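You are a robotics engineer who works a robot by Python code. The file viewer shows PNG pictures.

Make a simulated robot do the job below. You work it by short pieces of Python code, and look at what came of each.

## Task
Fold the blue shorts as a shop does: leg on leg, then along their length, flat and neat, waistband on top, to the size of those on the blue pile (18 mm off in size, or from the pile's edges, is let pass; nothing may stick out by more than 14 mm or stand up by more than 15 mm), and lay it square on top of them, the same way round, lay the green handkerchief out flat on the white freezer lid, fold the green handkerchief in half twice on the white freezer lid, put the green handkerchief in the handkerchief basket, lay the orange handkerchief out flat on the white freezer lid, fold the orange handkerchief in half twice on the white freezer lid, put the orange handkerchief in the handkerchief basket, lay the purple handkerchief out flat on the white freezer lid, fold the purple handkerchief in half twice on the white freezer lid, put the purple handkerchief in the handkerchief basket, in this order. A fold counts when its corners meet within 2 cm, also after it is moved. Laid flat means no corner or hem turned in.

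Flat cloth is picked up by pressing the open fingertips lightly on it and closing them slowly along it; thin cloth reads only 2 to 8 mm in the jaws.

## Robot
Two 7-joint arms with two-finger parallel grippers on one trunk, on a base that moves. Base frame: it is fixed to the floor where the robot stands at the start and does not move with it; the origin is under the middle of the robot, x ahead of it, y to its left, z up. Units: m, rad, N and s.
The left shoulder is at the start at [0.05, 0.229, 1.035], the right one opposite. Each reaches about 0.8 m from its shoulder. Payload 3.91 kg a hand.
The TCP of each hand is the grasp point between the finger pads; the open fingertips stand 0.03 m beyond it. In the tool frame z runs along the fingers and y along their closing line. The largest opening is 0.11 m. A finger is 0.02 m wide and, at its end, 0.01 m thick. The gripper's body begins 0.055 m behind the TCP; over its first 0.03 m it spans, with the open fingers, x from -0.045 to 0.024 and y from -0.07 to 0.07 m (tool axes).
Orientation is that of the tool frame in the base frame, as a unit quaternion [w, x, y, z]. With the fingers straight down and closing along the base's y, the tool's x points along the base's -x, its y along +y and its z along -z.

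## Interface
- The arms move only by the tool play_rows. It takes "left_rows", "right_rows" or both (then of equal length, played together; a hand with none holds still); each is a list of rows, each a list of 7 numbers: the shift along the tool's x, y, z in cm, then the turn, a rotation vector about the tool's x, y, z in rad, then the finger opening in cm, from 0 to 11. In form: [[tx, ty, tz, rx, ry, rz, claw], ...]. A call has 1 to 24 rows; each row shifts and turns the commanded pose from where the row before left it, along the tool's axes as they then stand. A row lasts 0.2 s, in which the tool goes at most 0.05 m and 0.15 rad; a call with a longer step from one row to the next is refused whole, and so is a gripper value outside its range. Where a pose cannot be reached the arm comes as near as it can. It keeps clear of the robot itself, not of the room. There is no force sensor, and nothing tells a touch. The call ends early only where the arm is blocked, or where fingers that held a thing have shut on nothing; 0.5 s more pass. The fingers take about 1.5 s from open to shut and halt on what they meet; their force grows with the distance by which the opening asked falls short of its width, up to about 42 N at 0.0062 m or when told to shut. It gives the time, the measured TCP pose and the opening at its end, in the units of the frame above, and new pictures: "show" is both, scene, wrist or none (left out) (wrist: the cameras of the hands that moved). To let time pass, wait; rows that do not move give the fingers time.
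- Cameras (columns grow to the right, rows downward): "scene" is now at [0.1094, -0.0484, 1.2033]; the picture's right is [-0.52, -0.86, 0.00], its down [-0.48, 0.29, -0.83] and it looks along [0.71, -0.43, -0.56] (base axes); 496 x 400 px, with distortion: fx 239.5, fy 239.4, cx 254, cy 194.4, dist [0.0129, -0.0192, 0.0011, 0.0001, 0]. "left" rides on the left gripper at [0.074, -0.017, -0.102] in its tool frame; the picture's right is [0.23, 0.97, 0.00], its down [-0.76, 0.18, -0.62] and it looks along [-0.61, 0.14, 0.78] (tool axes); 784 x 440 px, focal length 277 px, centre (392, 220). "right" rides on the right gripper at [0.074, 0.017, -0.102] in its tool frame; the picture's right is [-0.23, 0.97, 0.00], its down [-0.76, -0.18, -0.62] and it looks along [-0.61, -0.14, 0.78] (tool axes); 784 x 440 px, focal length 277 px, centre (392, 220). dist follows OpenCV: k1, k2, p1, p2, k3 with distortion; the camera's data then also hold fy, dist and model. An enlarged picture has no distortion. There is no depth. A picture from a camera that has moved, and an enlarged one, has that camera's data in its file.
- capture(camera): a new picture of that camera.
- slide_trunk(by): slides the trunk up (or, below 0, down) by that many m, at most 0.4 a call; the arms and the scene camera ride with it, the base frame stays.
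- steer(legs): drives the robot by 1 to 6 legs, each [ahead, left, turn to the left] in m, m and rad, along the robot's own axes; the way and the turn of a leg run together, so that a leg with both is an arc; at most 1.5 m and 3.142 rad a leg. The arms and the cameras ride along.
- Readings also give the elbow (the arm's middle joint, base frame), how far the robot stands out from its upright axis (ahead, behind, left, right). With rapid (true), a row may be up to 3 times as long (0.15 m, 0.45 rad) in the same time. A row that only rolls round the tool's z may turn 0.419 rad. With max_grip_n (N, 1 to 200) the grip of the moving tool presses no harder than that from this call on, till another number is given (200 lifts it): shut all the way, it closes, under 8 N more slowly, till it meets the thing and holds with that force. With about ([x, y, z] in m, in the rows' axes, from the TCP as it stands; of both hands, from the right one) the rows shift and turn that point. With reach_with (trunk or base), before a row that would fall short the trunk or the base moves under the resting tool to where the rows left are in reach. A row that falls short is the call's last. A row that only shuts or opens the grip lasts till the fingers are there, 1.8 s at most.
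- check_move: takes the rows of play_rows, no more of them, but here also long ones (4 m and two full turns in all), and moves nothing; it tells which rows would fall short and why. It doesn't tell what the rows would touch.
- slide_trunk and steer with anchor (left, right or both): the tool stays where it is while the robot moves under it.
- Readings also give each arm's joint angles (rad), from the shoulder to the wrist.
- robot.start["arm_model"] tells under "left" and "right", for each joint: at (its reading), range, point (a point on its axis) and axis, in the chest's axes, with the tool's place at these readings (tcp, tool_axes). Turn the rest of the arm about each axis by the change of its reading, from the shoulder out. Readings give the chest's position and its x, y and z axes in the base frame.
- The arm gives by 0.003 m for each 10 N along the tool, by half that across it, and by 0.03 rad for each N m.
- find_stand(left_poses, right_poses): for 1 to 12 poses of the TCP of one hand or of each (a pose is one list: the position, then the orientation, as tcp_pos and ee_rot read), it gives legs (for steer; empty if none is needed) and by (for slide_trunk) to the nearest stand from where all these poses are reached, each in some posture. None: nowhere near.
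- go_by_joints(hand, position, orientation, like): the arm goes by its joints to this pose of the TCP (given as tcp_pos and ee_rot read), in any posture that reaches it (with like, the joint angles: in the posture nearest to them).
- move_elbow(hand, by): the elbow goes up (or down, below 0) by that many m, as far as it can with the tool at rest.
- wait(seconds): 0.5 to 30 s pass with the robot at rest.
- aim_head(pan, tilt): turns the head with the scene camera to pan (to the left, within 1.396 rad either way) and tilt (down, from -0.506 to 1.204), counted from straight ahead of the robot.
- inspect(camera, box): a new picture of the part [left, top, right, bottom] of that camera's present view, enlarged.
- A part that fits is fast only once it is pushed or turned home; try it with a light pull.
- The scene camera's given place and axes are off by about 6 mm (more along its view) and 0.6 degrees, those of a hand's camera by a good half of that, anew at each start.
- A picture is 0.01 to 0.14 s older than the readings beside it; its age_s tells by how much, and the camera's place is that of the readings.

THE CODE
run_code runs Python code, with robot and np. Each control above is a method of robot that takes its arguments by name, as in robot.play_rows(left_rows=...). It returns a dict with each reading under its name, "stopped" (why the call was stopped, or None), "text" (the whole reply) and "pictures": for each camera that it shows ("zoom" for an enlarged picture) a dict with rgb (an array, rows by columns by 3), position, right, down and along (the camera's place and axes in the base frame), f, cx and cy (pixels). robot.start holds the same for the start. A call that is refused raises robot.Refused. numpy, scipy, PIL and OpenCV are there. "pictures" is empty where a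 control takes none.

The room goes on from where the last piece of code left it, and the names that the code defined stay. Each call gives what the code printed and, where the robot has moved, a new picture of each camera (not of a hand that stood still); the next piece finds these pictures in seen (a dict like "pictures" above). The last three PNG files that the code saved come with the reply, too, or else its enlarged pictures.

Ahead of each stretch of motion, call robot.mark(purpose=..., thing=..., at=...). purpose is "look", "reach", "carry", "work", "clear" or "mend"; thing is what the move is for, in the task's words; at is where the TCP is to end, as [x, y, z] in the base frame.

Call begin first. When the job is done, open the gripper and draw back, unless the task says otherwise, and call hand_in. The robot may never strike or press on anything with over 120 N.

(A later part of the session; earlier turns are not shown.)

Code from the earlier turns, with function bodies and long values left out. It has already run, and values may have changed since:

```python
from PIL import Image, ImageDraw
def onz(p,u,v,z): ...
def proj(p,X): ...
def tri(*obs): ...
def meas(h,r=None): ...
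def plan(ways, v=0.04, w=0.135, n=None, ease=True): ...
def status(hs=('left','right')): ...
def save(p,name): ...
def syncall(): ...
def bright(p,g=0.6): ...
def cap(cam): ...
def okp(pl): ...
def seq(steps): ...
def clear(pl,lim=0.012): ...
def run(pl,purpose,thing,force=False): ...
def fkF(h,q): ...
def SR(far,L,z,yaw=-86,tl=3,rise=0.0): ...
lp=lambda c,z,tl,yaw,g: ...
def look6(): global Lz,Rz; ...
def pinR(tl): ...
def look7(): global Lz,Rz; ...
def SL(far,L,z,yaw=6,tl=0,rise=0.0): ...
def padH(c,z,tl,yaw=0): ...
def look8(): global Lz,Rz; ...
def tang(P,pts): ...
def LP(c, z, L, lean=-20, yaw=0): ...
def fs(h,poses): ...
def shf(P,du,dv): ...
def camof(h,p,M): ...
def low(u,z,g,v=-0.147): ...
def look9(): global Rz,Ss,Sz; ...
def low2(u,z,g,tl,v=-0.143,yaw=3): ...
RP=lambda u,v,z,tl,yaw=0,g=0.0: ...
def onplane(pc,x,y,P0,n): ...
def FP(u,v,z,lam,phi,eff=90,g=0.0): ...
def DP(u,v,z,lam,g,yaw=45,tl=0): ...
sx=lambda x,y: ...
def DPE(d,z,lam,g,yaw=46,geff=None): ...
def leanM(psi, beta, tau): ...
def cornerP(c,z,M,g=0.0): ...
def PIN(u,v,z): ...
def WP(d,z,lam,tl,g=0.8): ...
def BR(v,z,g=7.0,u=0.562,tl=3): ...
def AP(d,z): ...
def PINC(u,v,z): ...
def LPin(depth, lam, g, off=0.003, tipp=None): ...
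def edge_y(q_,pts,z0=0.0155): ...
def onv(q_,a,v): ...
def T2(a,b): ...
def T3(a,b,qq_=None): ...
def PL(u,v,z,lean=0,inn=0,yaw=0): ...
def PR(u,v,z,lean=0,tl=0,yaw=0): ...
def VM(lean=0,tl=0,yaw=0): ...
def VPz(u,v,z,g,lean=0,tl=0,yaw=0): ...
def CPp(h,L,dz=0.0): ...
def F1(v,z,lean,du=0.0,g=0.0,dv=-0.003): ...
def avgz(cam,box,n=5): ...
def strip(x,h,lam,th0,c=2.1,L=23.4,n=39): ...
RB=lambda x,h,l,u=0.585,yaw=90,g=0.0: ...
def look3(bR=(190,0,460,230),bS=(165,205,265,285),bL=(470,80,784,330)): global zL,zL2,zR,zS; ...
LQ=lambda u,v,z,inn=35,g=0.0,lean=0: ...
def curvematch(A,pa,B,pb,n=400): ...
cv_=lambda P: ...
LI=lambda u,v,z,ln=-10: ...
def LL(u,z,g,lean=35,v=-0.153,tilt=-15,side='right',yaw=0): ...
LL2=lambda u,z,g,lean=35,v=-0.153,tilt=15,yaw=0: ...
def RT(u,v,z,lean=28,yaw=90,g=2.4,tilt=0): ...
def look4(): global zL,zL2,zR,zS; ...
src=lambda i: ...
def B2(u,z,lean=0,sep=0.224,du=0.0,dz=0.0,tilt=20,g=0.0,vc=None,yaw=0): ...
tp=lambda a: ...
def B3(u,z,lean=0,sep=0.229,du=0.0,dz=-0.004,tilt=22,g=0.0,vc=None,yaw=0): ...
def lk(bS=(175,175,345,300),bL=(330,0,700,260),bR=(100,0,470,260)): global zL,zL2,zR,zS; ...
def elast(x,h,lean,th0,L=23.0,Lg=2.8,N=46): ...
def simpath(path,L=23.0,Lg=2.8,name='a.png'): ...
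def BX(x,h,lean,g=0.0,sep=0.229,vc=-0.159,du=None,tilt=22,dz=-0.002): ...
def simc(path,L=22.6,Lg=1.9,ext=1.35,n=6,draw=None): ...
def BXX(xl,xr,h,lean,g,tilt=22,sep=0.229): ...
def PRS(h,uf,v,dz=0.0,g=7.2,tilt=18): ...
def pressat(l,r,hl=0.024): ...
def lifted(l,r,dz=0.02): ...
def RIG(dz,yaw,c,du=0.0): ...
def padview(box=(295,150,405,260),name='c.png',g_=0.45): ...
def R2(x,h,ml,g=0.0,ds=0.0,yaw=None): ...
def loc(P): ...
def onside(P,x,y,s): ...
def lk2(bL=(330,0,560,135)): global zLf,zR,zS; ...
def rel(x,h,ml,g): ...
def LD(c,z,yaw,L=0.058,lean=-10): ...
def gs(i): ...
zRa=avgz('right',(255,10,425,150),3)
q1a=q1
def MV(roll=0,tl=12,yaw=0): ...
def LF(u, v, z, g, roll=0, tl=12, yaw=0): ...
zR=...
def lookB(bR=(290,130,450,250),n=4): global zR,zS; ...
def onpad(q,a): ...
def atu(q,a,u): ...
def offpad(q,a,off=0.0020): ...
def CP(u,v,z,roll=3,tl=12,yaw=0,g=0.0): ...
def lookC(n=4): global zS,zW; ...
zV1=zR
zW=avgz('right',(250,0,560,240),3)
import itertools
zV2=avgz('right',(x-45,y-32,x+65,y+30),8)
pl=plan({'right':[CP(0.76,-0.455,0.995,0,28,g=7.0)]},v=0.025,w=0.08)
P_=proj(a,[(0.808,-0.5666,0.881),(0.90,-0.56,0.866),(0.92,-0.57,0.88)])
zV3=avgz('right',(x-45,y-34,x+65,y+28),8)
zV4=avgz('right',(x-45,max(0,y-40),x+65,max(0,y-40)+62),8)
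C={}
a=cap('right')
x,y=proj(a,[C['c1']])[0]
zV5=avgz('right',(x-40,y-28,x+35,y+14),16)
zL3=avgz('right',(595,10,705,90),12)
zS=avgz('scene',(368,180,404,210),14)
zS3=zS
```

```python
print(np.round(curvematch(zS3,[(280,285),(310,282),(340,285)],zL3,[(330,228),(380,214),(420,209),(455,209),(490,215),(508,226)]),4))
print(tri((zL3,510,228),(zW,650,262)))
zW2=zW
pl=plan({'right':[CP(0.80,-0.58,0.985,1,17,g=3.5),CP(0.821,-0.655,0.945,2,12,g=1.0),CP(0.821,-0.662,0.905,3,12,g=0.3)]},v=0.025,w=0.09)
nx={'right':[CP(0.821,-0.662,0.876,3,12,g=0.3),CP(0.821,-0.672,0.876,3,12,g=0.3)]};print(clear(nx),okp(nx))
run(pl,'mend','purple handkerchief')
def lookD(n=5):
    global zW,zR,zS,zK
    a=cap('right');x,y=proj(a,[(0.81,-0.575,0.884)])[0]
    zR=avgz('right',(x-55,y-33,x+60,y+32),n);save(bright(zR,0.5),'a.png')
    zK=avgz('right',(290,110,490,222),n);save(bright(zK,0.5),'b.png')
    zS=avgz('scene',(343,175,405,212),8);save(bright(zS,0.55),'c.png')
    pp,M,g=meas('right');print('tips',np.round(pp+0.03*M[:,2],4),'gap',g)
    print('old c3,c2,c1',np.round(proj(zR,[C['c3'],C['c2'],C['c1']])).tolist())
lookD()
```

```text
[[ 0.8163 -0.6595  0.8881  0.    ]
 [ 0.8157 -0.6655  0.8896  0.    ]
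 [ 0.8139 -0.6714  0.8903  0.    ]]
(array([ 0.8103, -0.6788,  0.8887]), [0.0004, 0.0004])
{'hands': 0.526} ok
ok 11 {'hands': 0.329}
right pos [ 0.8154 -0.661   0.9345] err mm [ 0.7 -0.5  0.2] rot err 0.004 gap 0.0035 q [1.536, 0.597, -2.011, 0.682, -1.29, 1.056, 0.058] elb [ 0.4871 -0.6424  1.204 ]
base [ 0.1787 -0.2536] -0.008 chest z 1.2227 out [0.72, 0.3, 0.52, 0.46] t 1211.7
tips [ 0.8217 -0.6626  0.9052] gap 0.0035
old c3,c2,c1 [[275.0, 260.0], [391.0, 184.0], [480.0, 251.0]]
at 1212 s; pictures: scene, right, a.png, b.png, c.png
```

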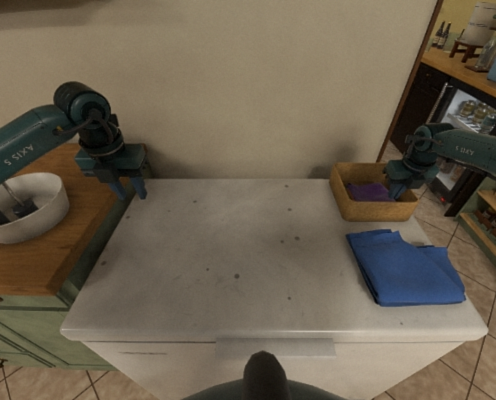

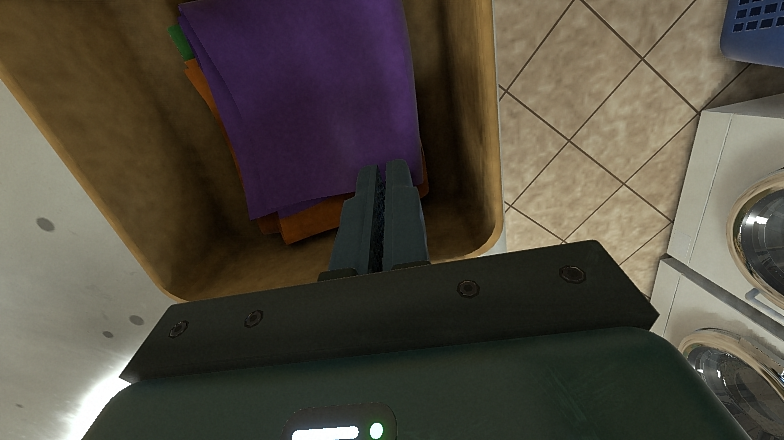

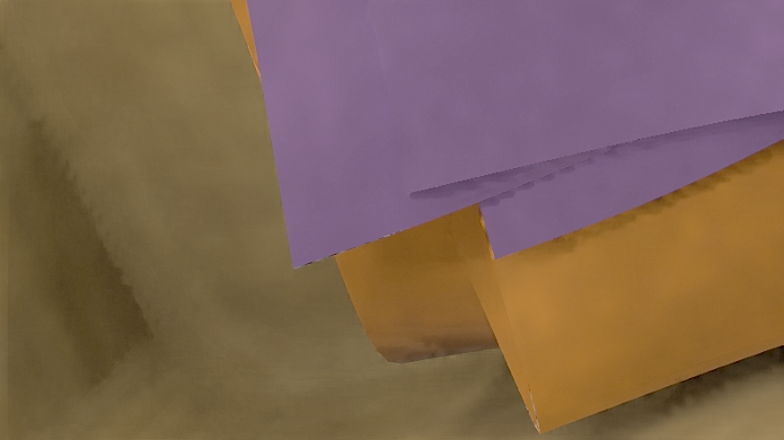

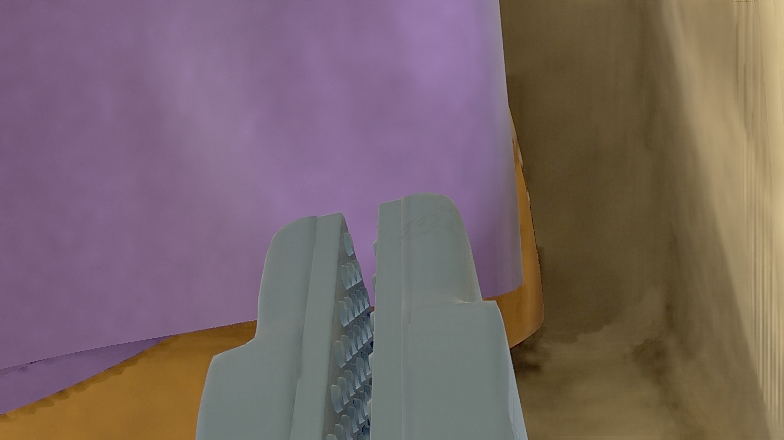

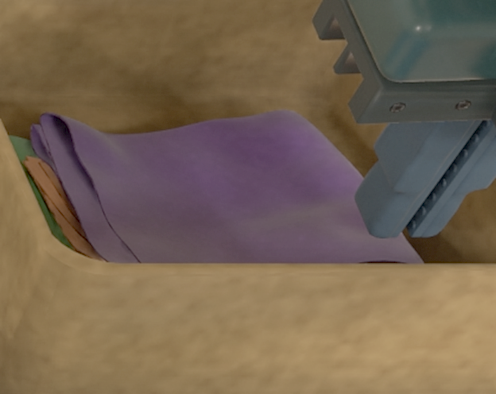

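```python
zR0=zR;zK0=zK
print(onz(zK,522,285,0.884),onz(zK,542,320,0.874))
pl={'right':[CP(0.821,v_,z_,3,12,g=0.3) for v_,z_ in ((-0.6612,0.898),(-0.6602,0.890),(-0.660,0.885),(-0.6605,0.8835),(-0.6625,0.883),(-0.6655,0.883))]}
run(pl,'mend','purple handkerchief')
lookD()
```

```text
[ 0.8079 -0.6825  0.884 ] [ 0.7973 -0.6851  0.874 ]
ok 6 {'hands': 0.521}
right pos [ 0.8156 -0.6644  0.9124] err mm [ 0.8 -0.4  0.1] rot err 0.002 gap 0.0035 q [1.478, 0.571, -1.995, 0.614, -1.276, 1.028, 0.019] elb [ 0.4898 -0.6349  1.1889]
base [ 0.1787 -0.2536] -0.008 chest z 1.2226 out [0.72, 0.3, 0.52, 0.46] t 1213.2
tips [ 0.8218 -0.6659  0.8831] gap 0.0035
old c3,c2,c1 [[258.0, 265.0], [390.0, 177.0], [495.0, 249.0]]
at 1213 s; pictures: scene, right, a.png, b.png, c.png
```

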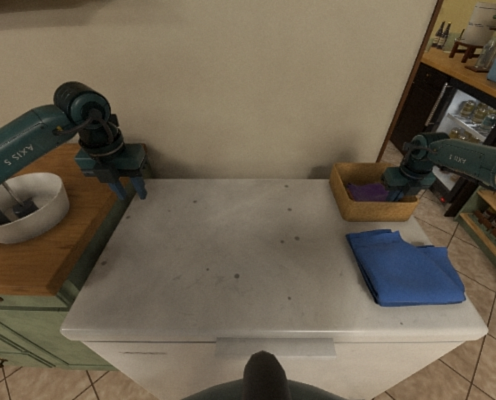

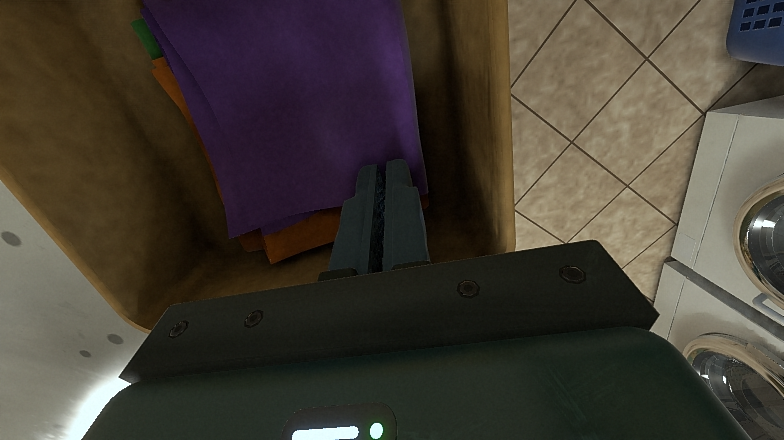

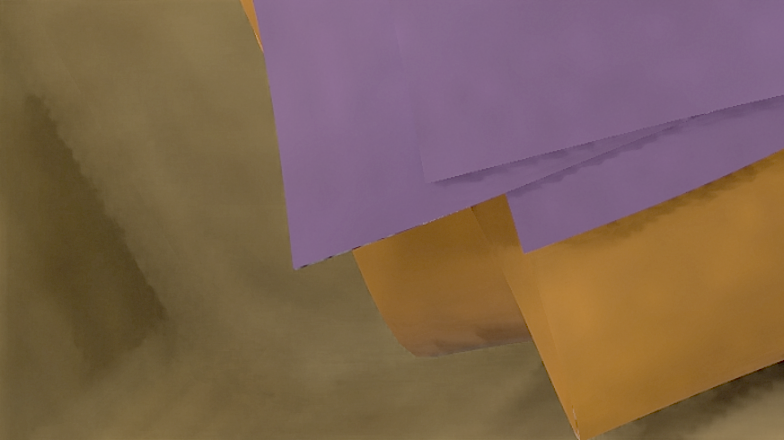

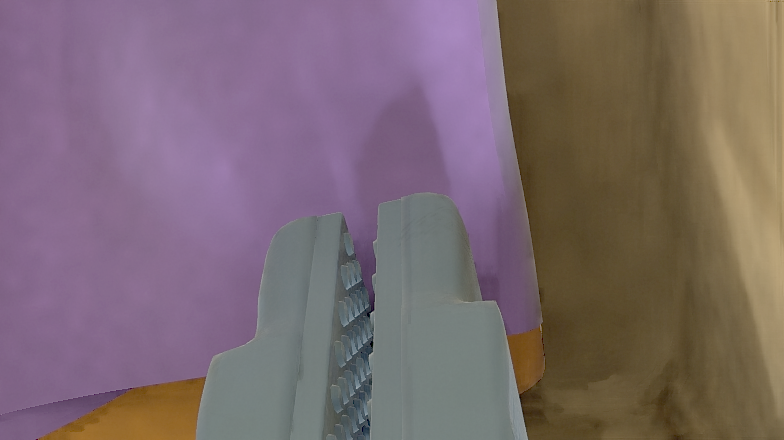

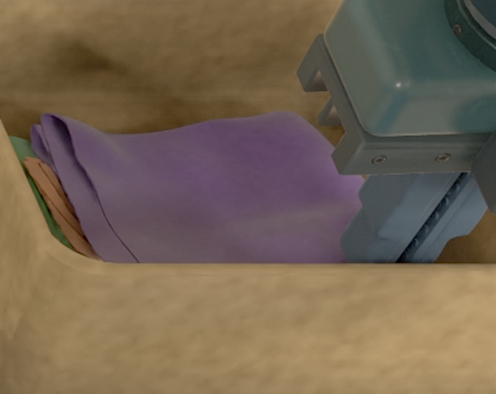

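```python
print(onz(zK,540,325,0.880),onz(zK,545,360,0.872))
pl={'right':[CP(0.821,v_,z_,3,12,g=0.3) for v_,z_ in ((-0.667,0.8825),(-0.669,0.882),(-0.6705,0.882))]}
run(pl,'mend','purple handkerchief')
lookD()
```

```text
[ 0.8081 -0.6865  0.88  ] [ 0.799  -0.6867  0.872 ]
ok 3 {'hands': 0.53}
right pos [ 0.8158 -0.6696  0.9116] err mm [ 1.  -0.6  0.3] rot err 0.004 gap 0.0035 q [1.47, 0.567, -1.99, 0.59, -1.271, 1.031, -0.003] elb [ 0.4903 -0.6337  1.187 ]
base [ 0.1787 -0.2536] -0.008 chest z 1.2226 out [0.72, 0.3, 0.52, 0.46] t 1214.1
tips [ 0.822  -0.6712  0.8823] gap 0.0035
old c3,c2,c1 [[253.0, 270.0], [387.0, 181.0], [493.0, 252.0]]
at 1214 s; pictures: scene, right, a.png, b.png, c.png
```

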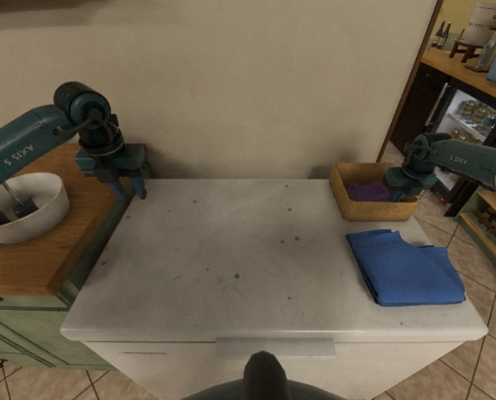

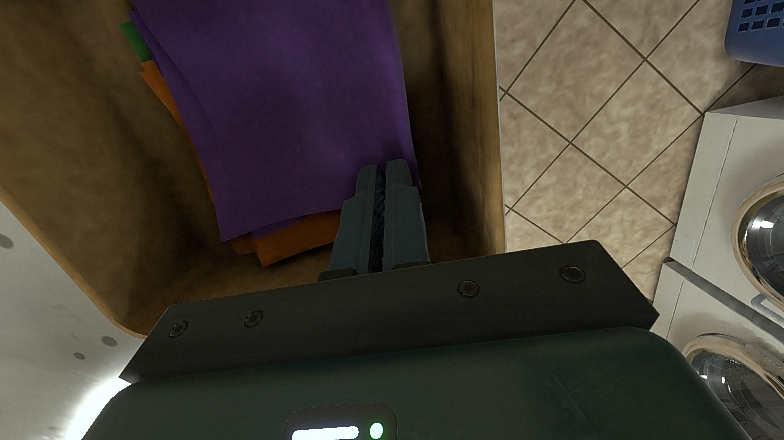

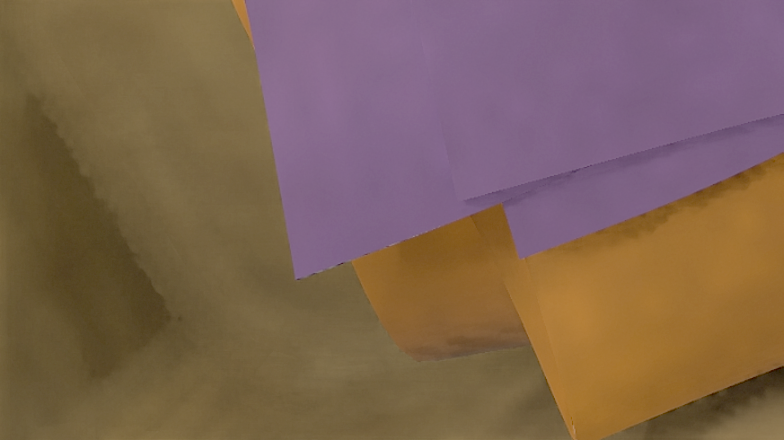

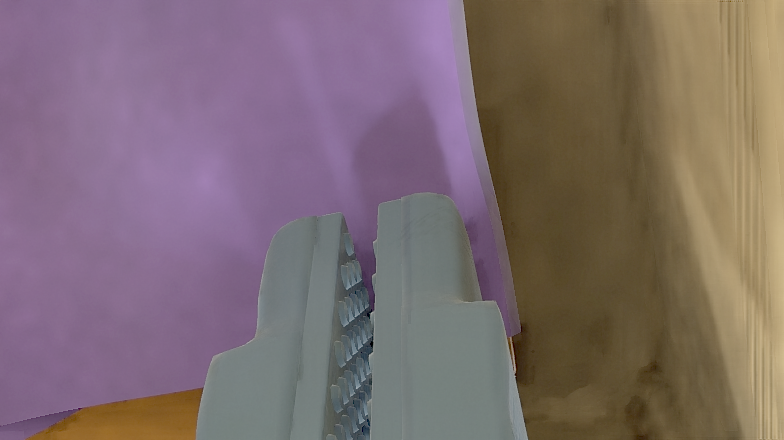

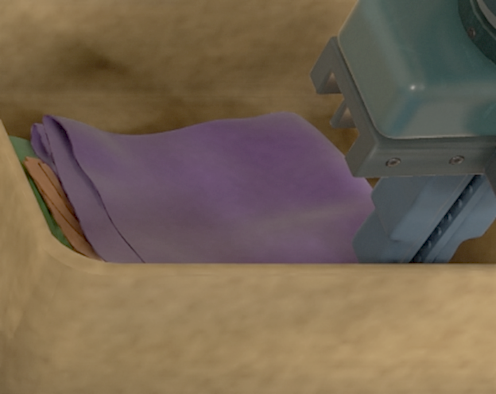

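```python
pl={'right':[CP(0.821,v_,z_,3,12,g=0.3) for v_,z_ in ((-0.670,0.8795),(-0.670,0.8775),(-0.6715,0.877),(-0.6728,0.877))]}
run(pl,'mend','purple handkerchief')
lookD()
```

```text
ok 4 {'hands': 0.533}
right pos [ 0.8152 -0.672   0.9061] err mm [ 0.5 -0.7 -0.2] rot err 0.001 gap 0.0035 q [1.456, 0.562, -1.983, 0.567, -1.265, 1.026, -0.019] elb [ 0.4909 -0.6326  1.1831]
base [ 0.1787 -0.2536] -0.008 chest z 1.2226 out [0.72, 0.3, 0.52, 0.47] t 1215.3
tips [ 0.8215 -0.6735  0.8768] gap 0.0035
old c3,c2,c1 [[250.0, 272.0], [389.0, 180.0], [501.0, 252.0]]
at 1215 s; pictures: scene, right, a.png, b.png, c.png
```

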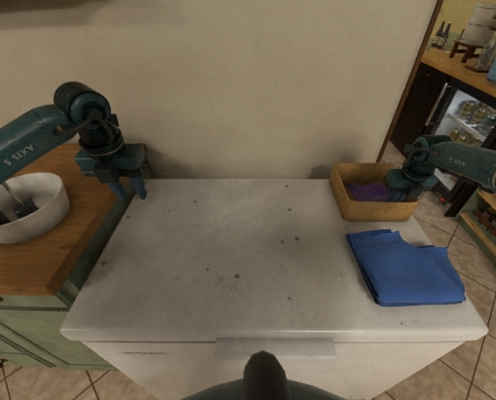

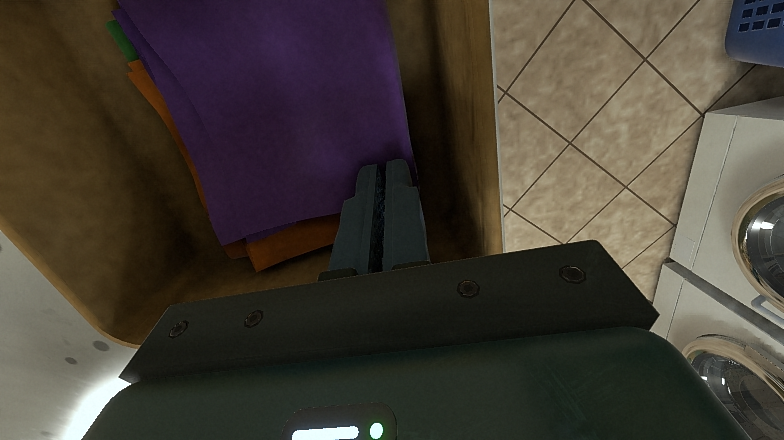

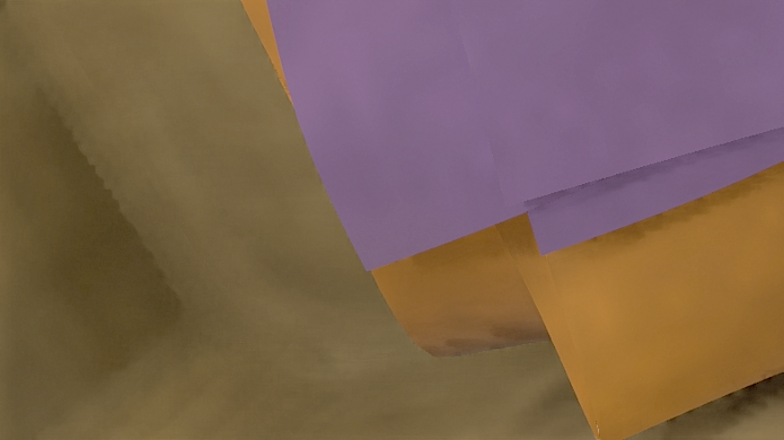

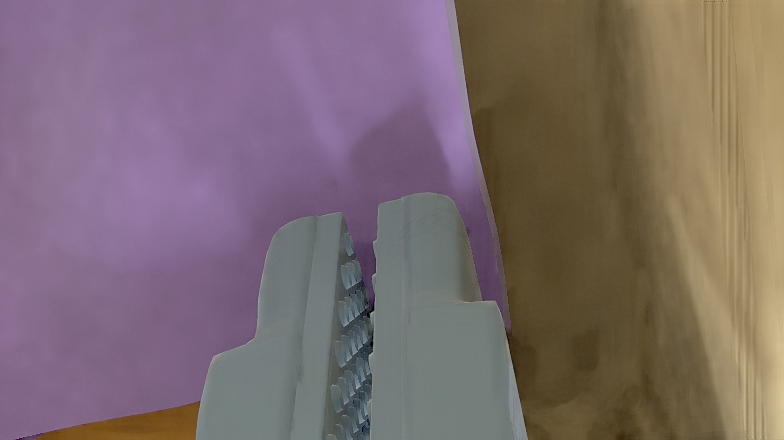

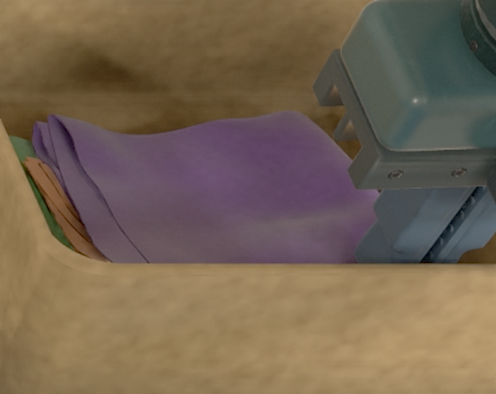

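```python
pl=seq([({'right':[CP(0.821,v_,z_,3,12,g=0.3) for v_,z_ in ((-0.6738,0.877),(-0.6748,0.877),(-0.6748,0.879),(-0.6746,0.884))]},dict(raw=True)),
        ({'right':[CP(0.821,-0.674,0.897,3,12,g=0.3),CP(0.821,-0.668,0.925,3,12,g=0.3)]},dict(v=0.012,w=0.05))])
run(pl,'mend','purple handkerchief')
lookD(6);zX1=zR
```

```text
ok 8 {'hands': 0.524}
right pos [ 0.8149 -0.6662  0.9542] err mm [ 0.1  0.3 -0.1] rot err 0.003 gap 0.0035 q [1.571, 0.62, -1.998, 0.705, -1.304, 1.091, 0.058] elb [ 0.4836 -0.6478  1.2139]
base [ 0.1787 -0.2536] -0.008 chest z 1.2226 out [0.72, 0.3, 0.52, 0.46] t 1217.3
tips [ 0.8212 -0.6677  0.9249] gap 0.0035
old c3,c2,c1 [[287.0, 253.0], [391.0, 185.0], [472.0, 248.0]]
at 1217 s; pictures: scene, right, a.png, b.png, c.png
```

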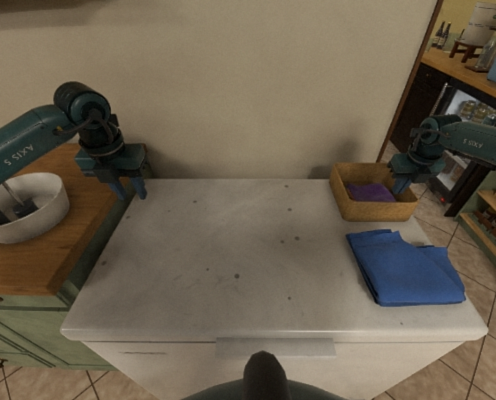

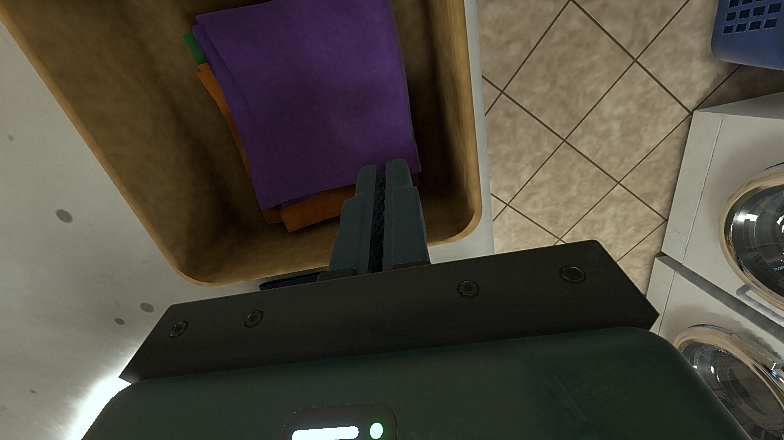

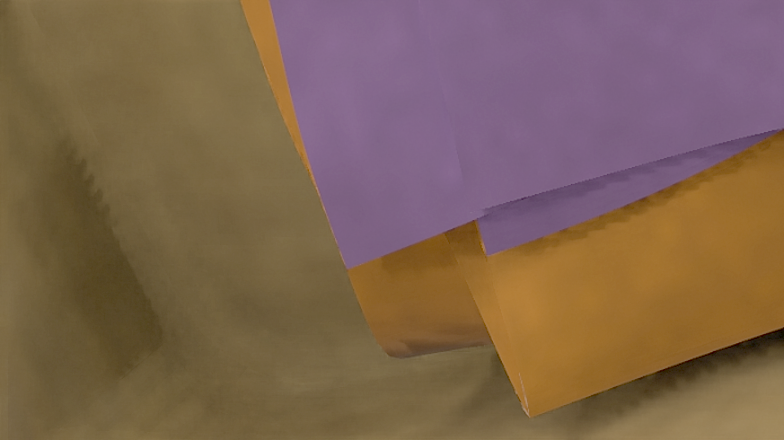

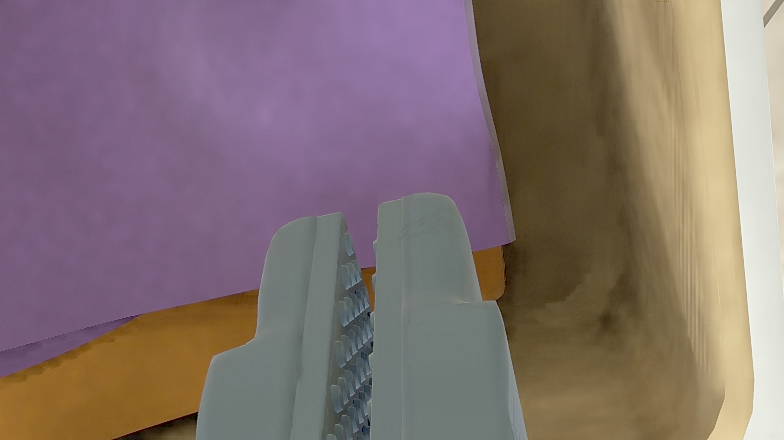

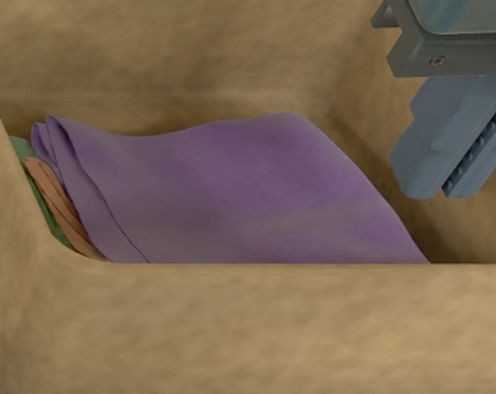

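```python
pl=plan({'right':[CP(0.815,-0.645,0.975,2,15,g=1.8),CP(0.795,-0.55,1.015,1,28,g=4.8),CP(0.775,-0.465,1.025,0,42,g=7.0)]},v=0.028,w=0.09)
run(pl,'clear','purple handkerchief')
a=cap('right');P_=proj(a,[(0.808,-0.575,0.881),(0.905,-0.565,0.87)]);print(P_)
x,y=P_[0];zX2=avgz('right',(x-36,y-22,x+40,y+22),12);save(bright(zX2,0.47),'a.png')
x,y=P_[1];zX3=avgz('right',(x-45,max(0,y-36),x+55,max(0,y-36)+58),12);save(bright(zX3,0.47),'b.png')
im=zX1['rgb'].astype(float)[150:300,320:587];im=np.clip((im-im.mean((0,1)))*4+120,0,255).astype(np.uint8);Image.fromarray(im).resize((801,450),Image.BICUBIC).save('c.png')
```

```text
ok 9 {'hands': 0.32}
right pos [ 0.7548 -0.4649  1.0474] err mm [-0.1  0.1  0.1] rot err 0.004 gap 0.0699 q [1.923, 0.75, -2.147, 1.813, -2.173, 0.883, 1.367] elb [ 0.4486 -0.6812  1.2951]
base [ 0.1787 -0.2536] -0.008 chest z 1.223 out [0.61, 0.3, 0.52, 0.5] t 1219.6
[[511.3745 154.2171]
 [480.9959  72.2248]]
at 1220 s; pictures: scene, right, a.png, b.png, c.png
```

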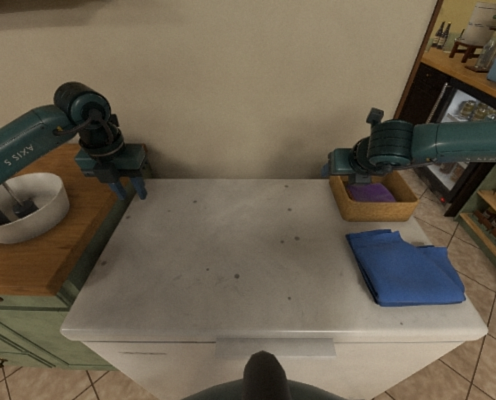

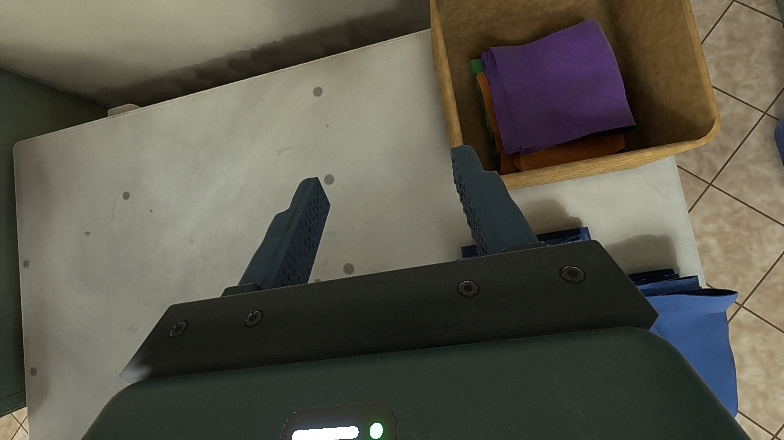

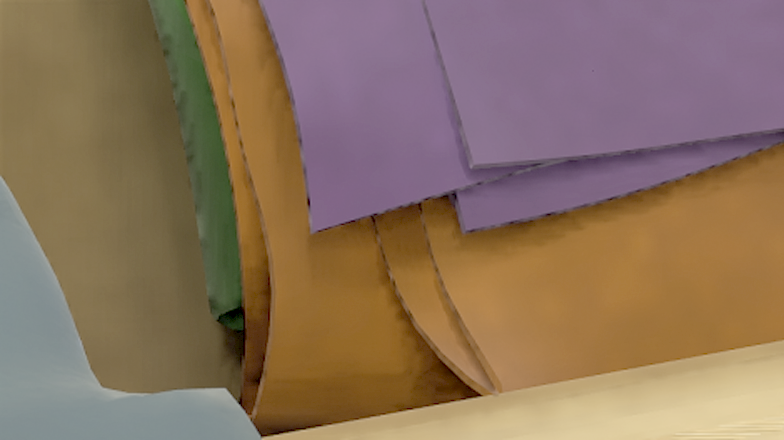

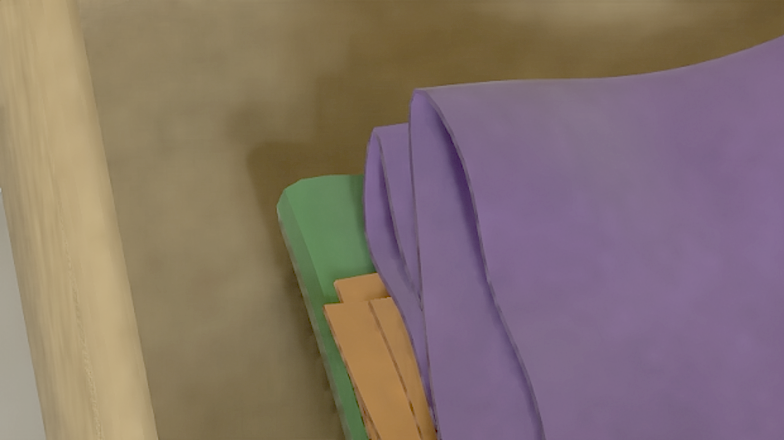

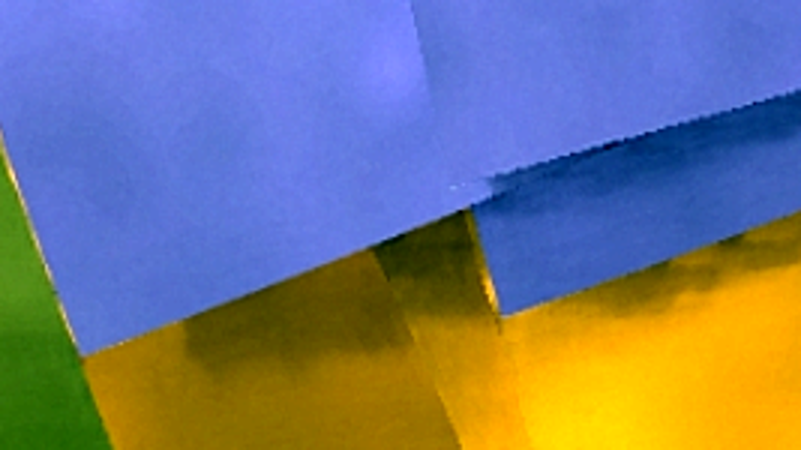

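```python
E={}
for nm,a_,b_ in (('c3',(348,269),(312,233)),('c2',(470,213),(472,167)),('c1',(487,255),(464,232))):
    X,e=tri((zX1,*a_),(zX2,*b_));E[nm]=X;print(nm,np.round(X,4),e)
print({a+b:round(float(100*np.linalg.norm(E[a]-E[b])),2) for a,b in itertools.combinations(E,2)})
for dz in (0.002,0.003,0.005):
    X=onz(zX2,453,210,E['c1'][2]-dz);print(np.round(X,4),{k:round(float(100*np.linalg.norm(X-E[k])),2) for k in E})
O=[onz(zX3,*a_,z_) for a_,z_ in (((324,306),0.868),((335,282),0.867),((370,301),0.870),((385,298),0.871))];print(np.round(O,4))
print('purple ends',np.round(onz(zX3,375,129,0.876),4),np.round(onz(zX3,416,90,0.884),4))
a=cap('right');z=avgz('right',(440,0,680,190),8);save(bright(z,0.5),'a.png')
z=avgz('right',(590,100,650,150),12);save(bright(z,0.42),'b.png')
```

```text
c3 [ 0.8068 -0.5686  0.8834] [0.001, 0.001]
c2 [ 0.8101 -0.5845  0.884 ] [0.0009, 0.0009]
c1 [ 0.8043 -0.5832  0.8818] [0.0009, 0.0009]
{'c3c2': 1.62, 'c3c1': 1.49, 'c2c1': 0.63}
[ 0.8079 -0.5828  0.8798] {'c3': 1.47, 'c2': 0.5, 'c1': 0.42}
[ 0.8081 -0.5832  0.8788] {'c3': 1.53, 'c2': 0.57, 'c1': 0.49}
[ 0.8086 -0.5838  0.8768] {'c3': 1.67, 'c2': 0.73, 'c1': 0.66}
[[ 0.9029 -0.5596  0.868 ]
 [ 0.9065 -0.562   0.867 ]
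 [ 0.901  -0.5654  0.87  ]
 [ 0.9003 -0.5672  0.871 ]]
purple ends [ 0.9219 -0.569   0.876 ] [ 0.9209 -0.573   0.884 ]
at 1220 s; pictures: a.png, b.png
```

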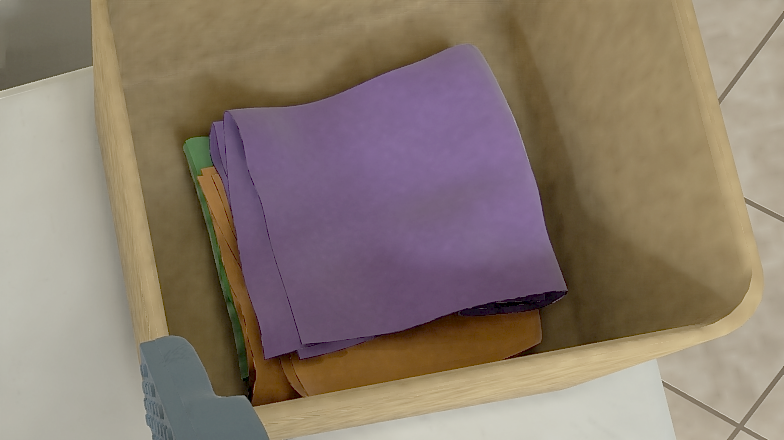

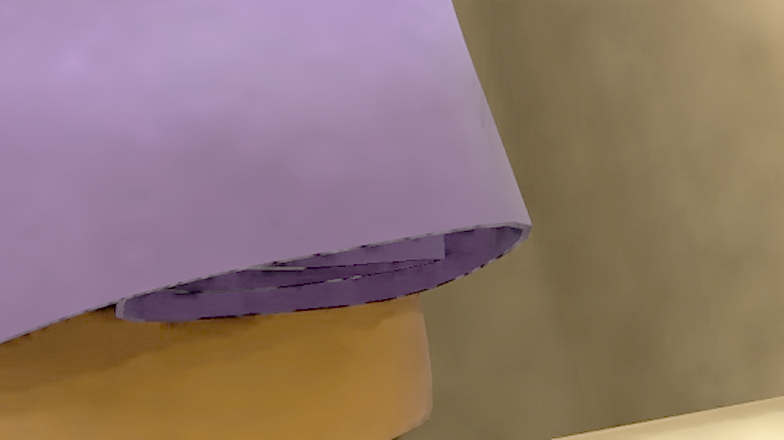

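```python
last=robot.wait(seconds=3);syncall()
a=cap('right');x,y=proj(a,[(0.808,-0.575,0.881)])[0];z=avgz('right',(x-36,y-22,x+40,y+22),12);save(bright(z,0.47),'a.png')
print('mean picture change',np.abs(z['rgb'].astype(float)-zX2['rgb']).mean())
s=avgz('scene',(320,150,490,320),4);save(bright(s,0.7),'b.png');status()
```

```text
mean picture change 2.995671961966605
left pos [0.7009 0.0174 1.0522] err mm [0. 0. 0.] rot err 0.0 gap 0.0357 q [1.29, 0.831, -1.112, 1.606, -1.852, 1.714, 0.691] elb [0.4404 0.1918 1.169 ]
right pos [ 0.7549 -0.4653  1.0473] err mm [0. 0. 0.] rot err 0.0 gap 0.0699 q [1.923, 0.75, -2.147, 1.812, -2.169, 0.883, 1.365] elb [ 0.4478 -0.6817  1.2948]
base [ 0.1787 -0.2536] -0.008 chest z 1.223 out [0.61, 0.3, 0.52, 0.5] t 1222.6
at 1223 s; pictures: scene, a.png, b.png
```

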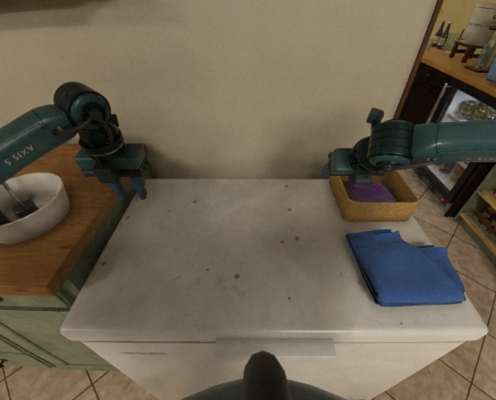

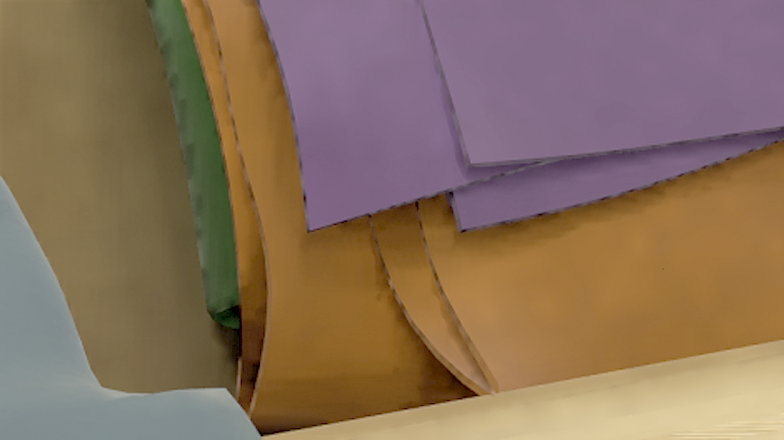

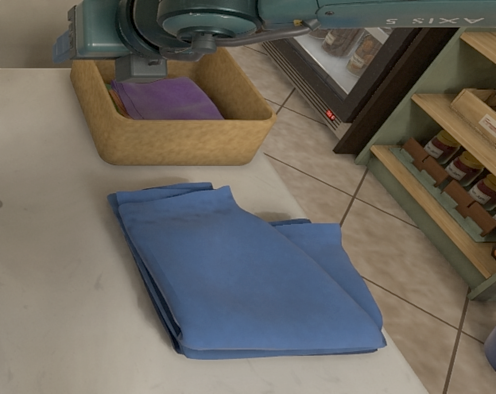

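Request:
hand_in()

```text
Handed in.
```

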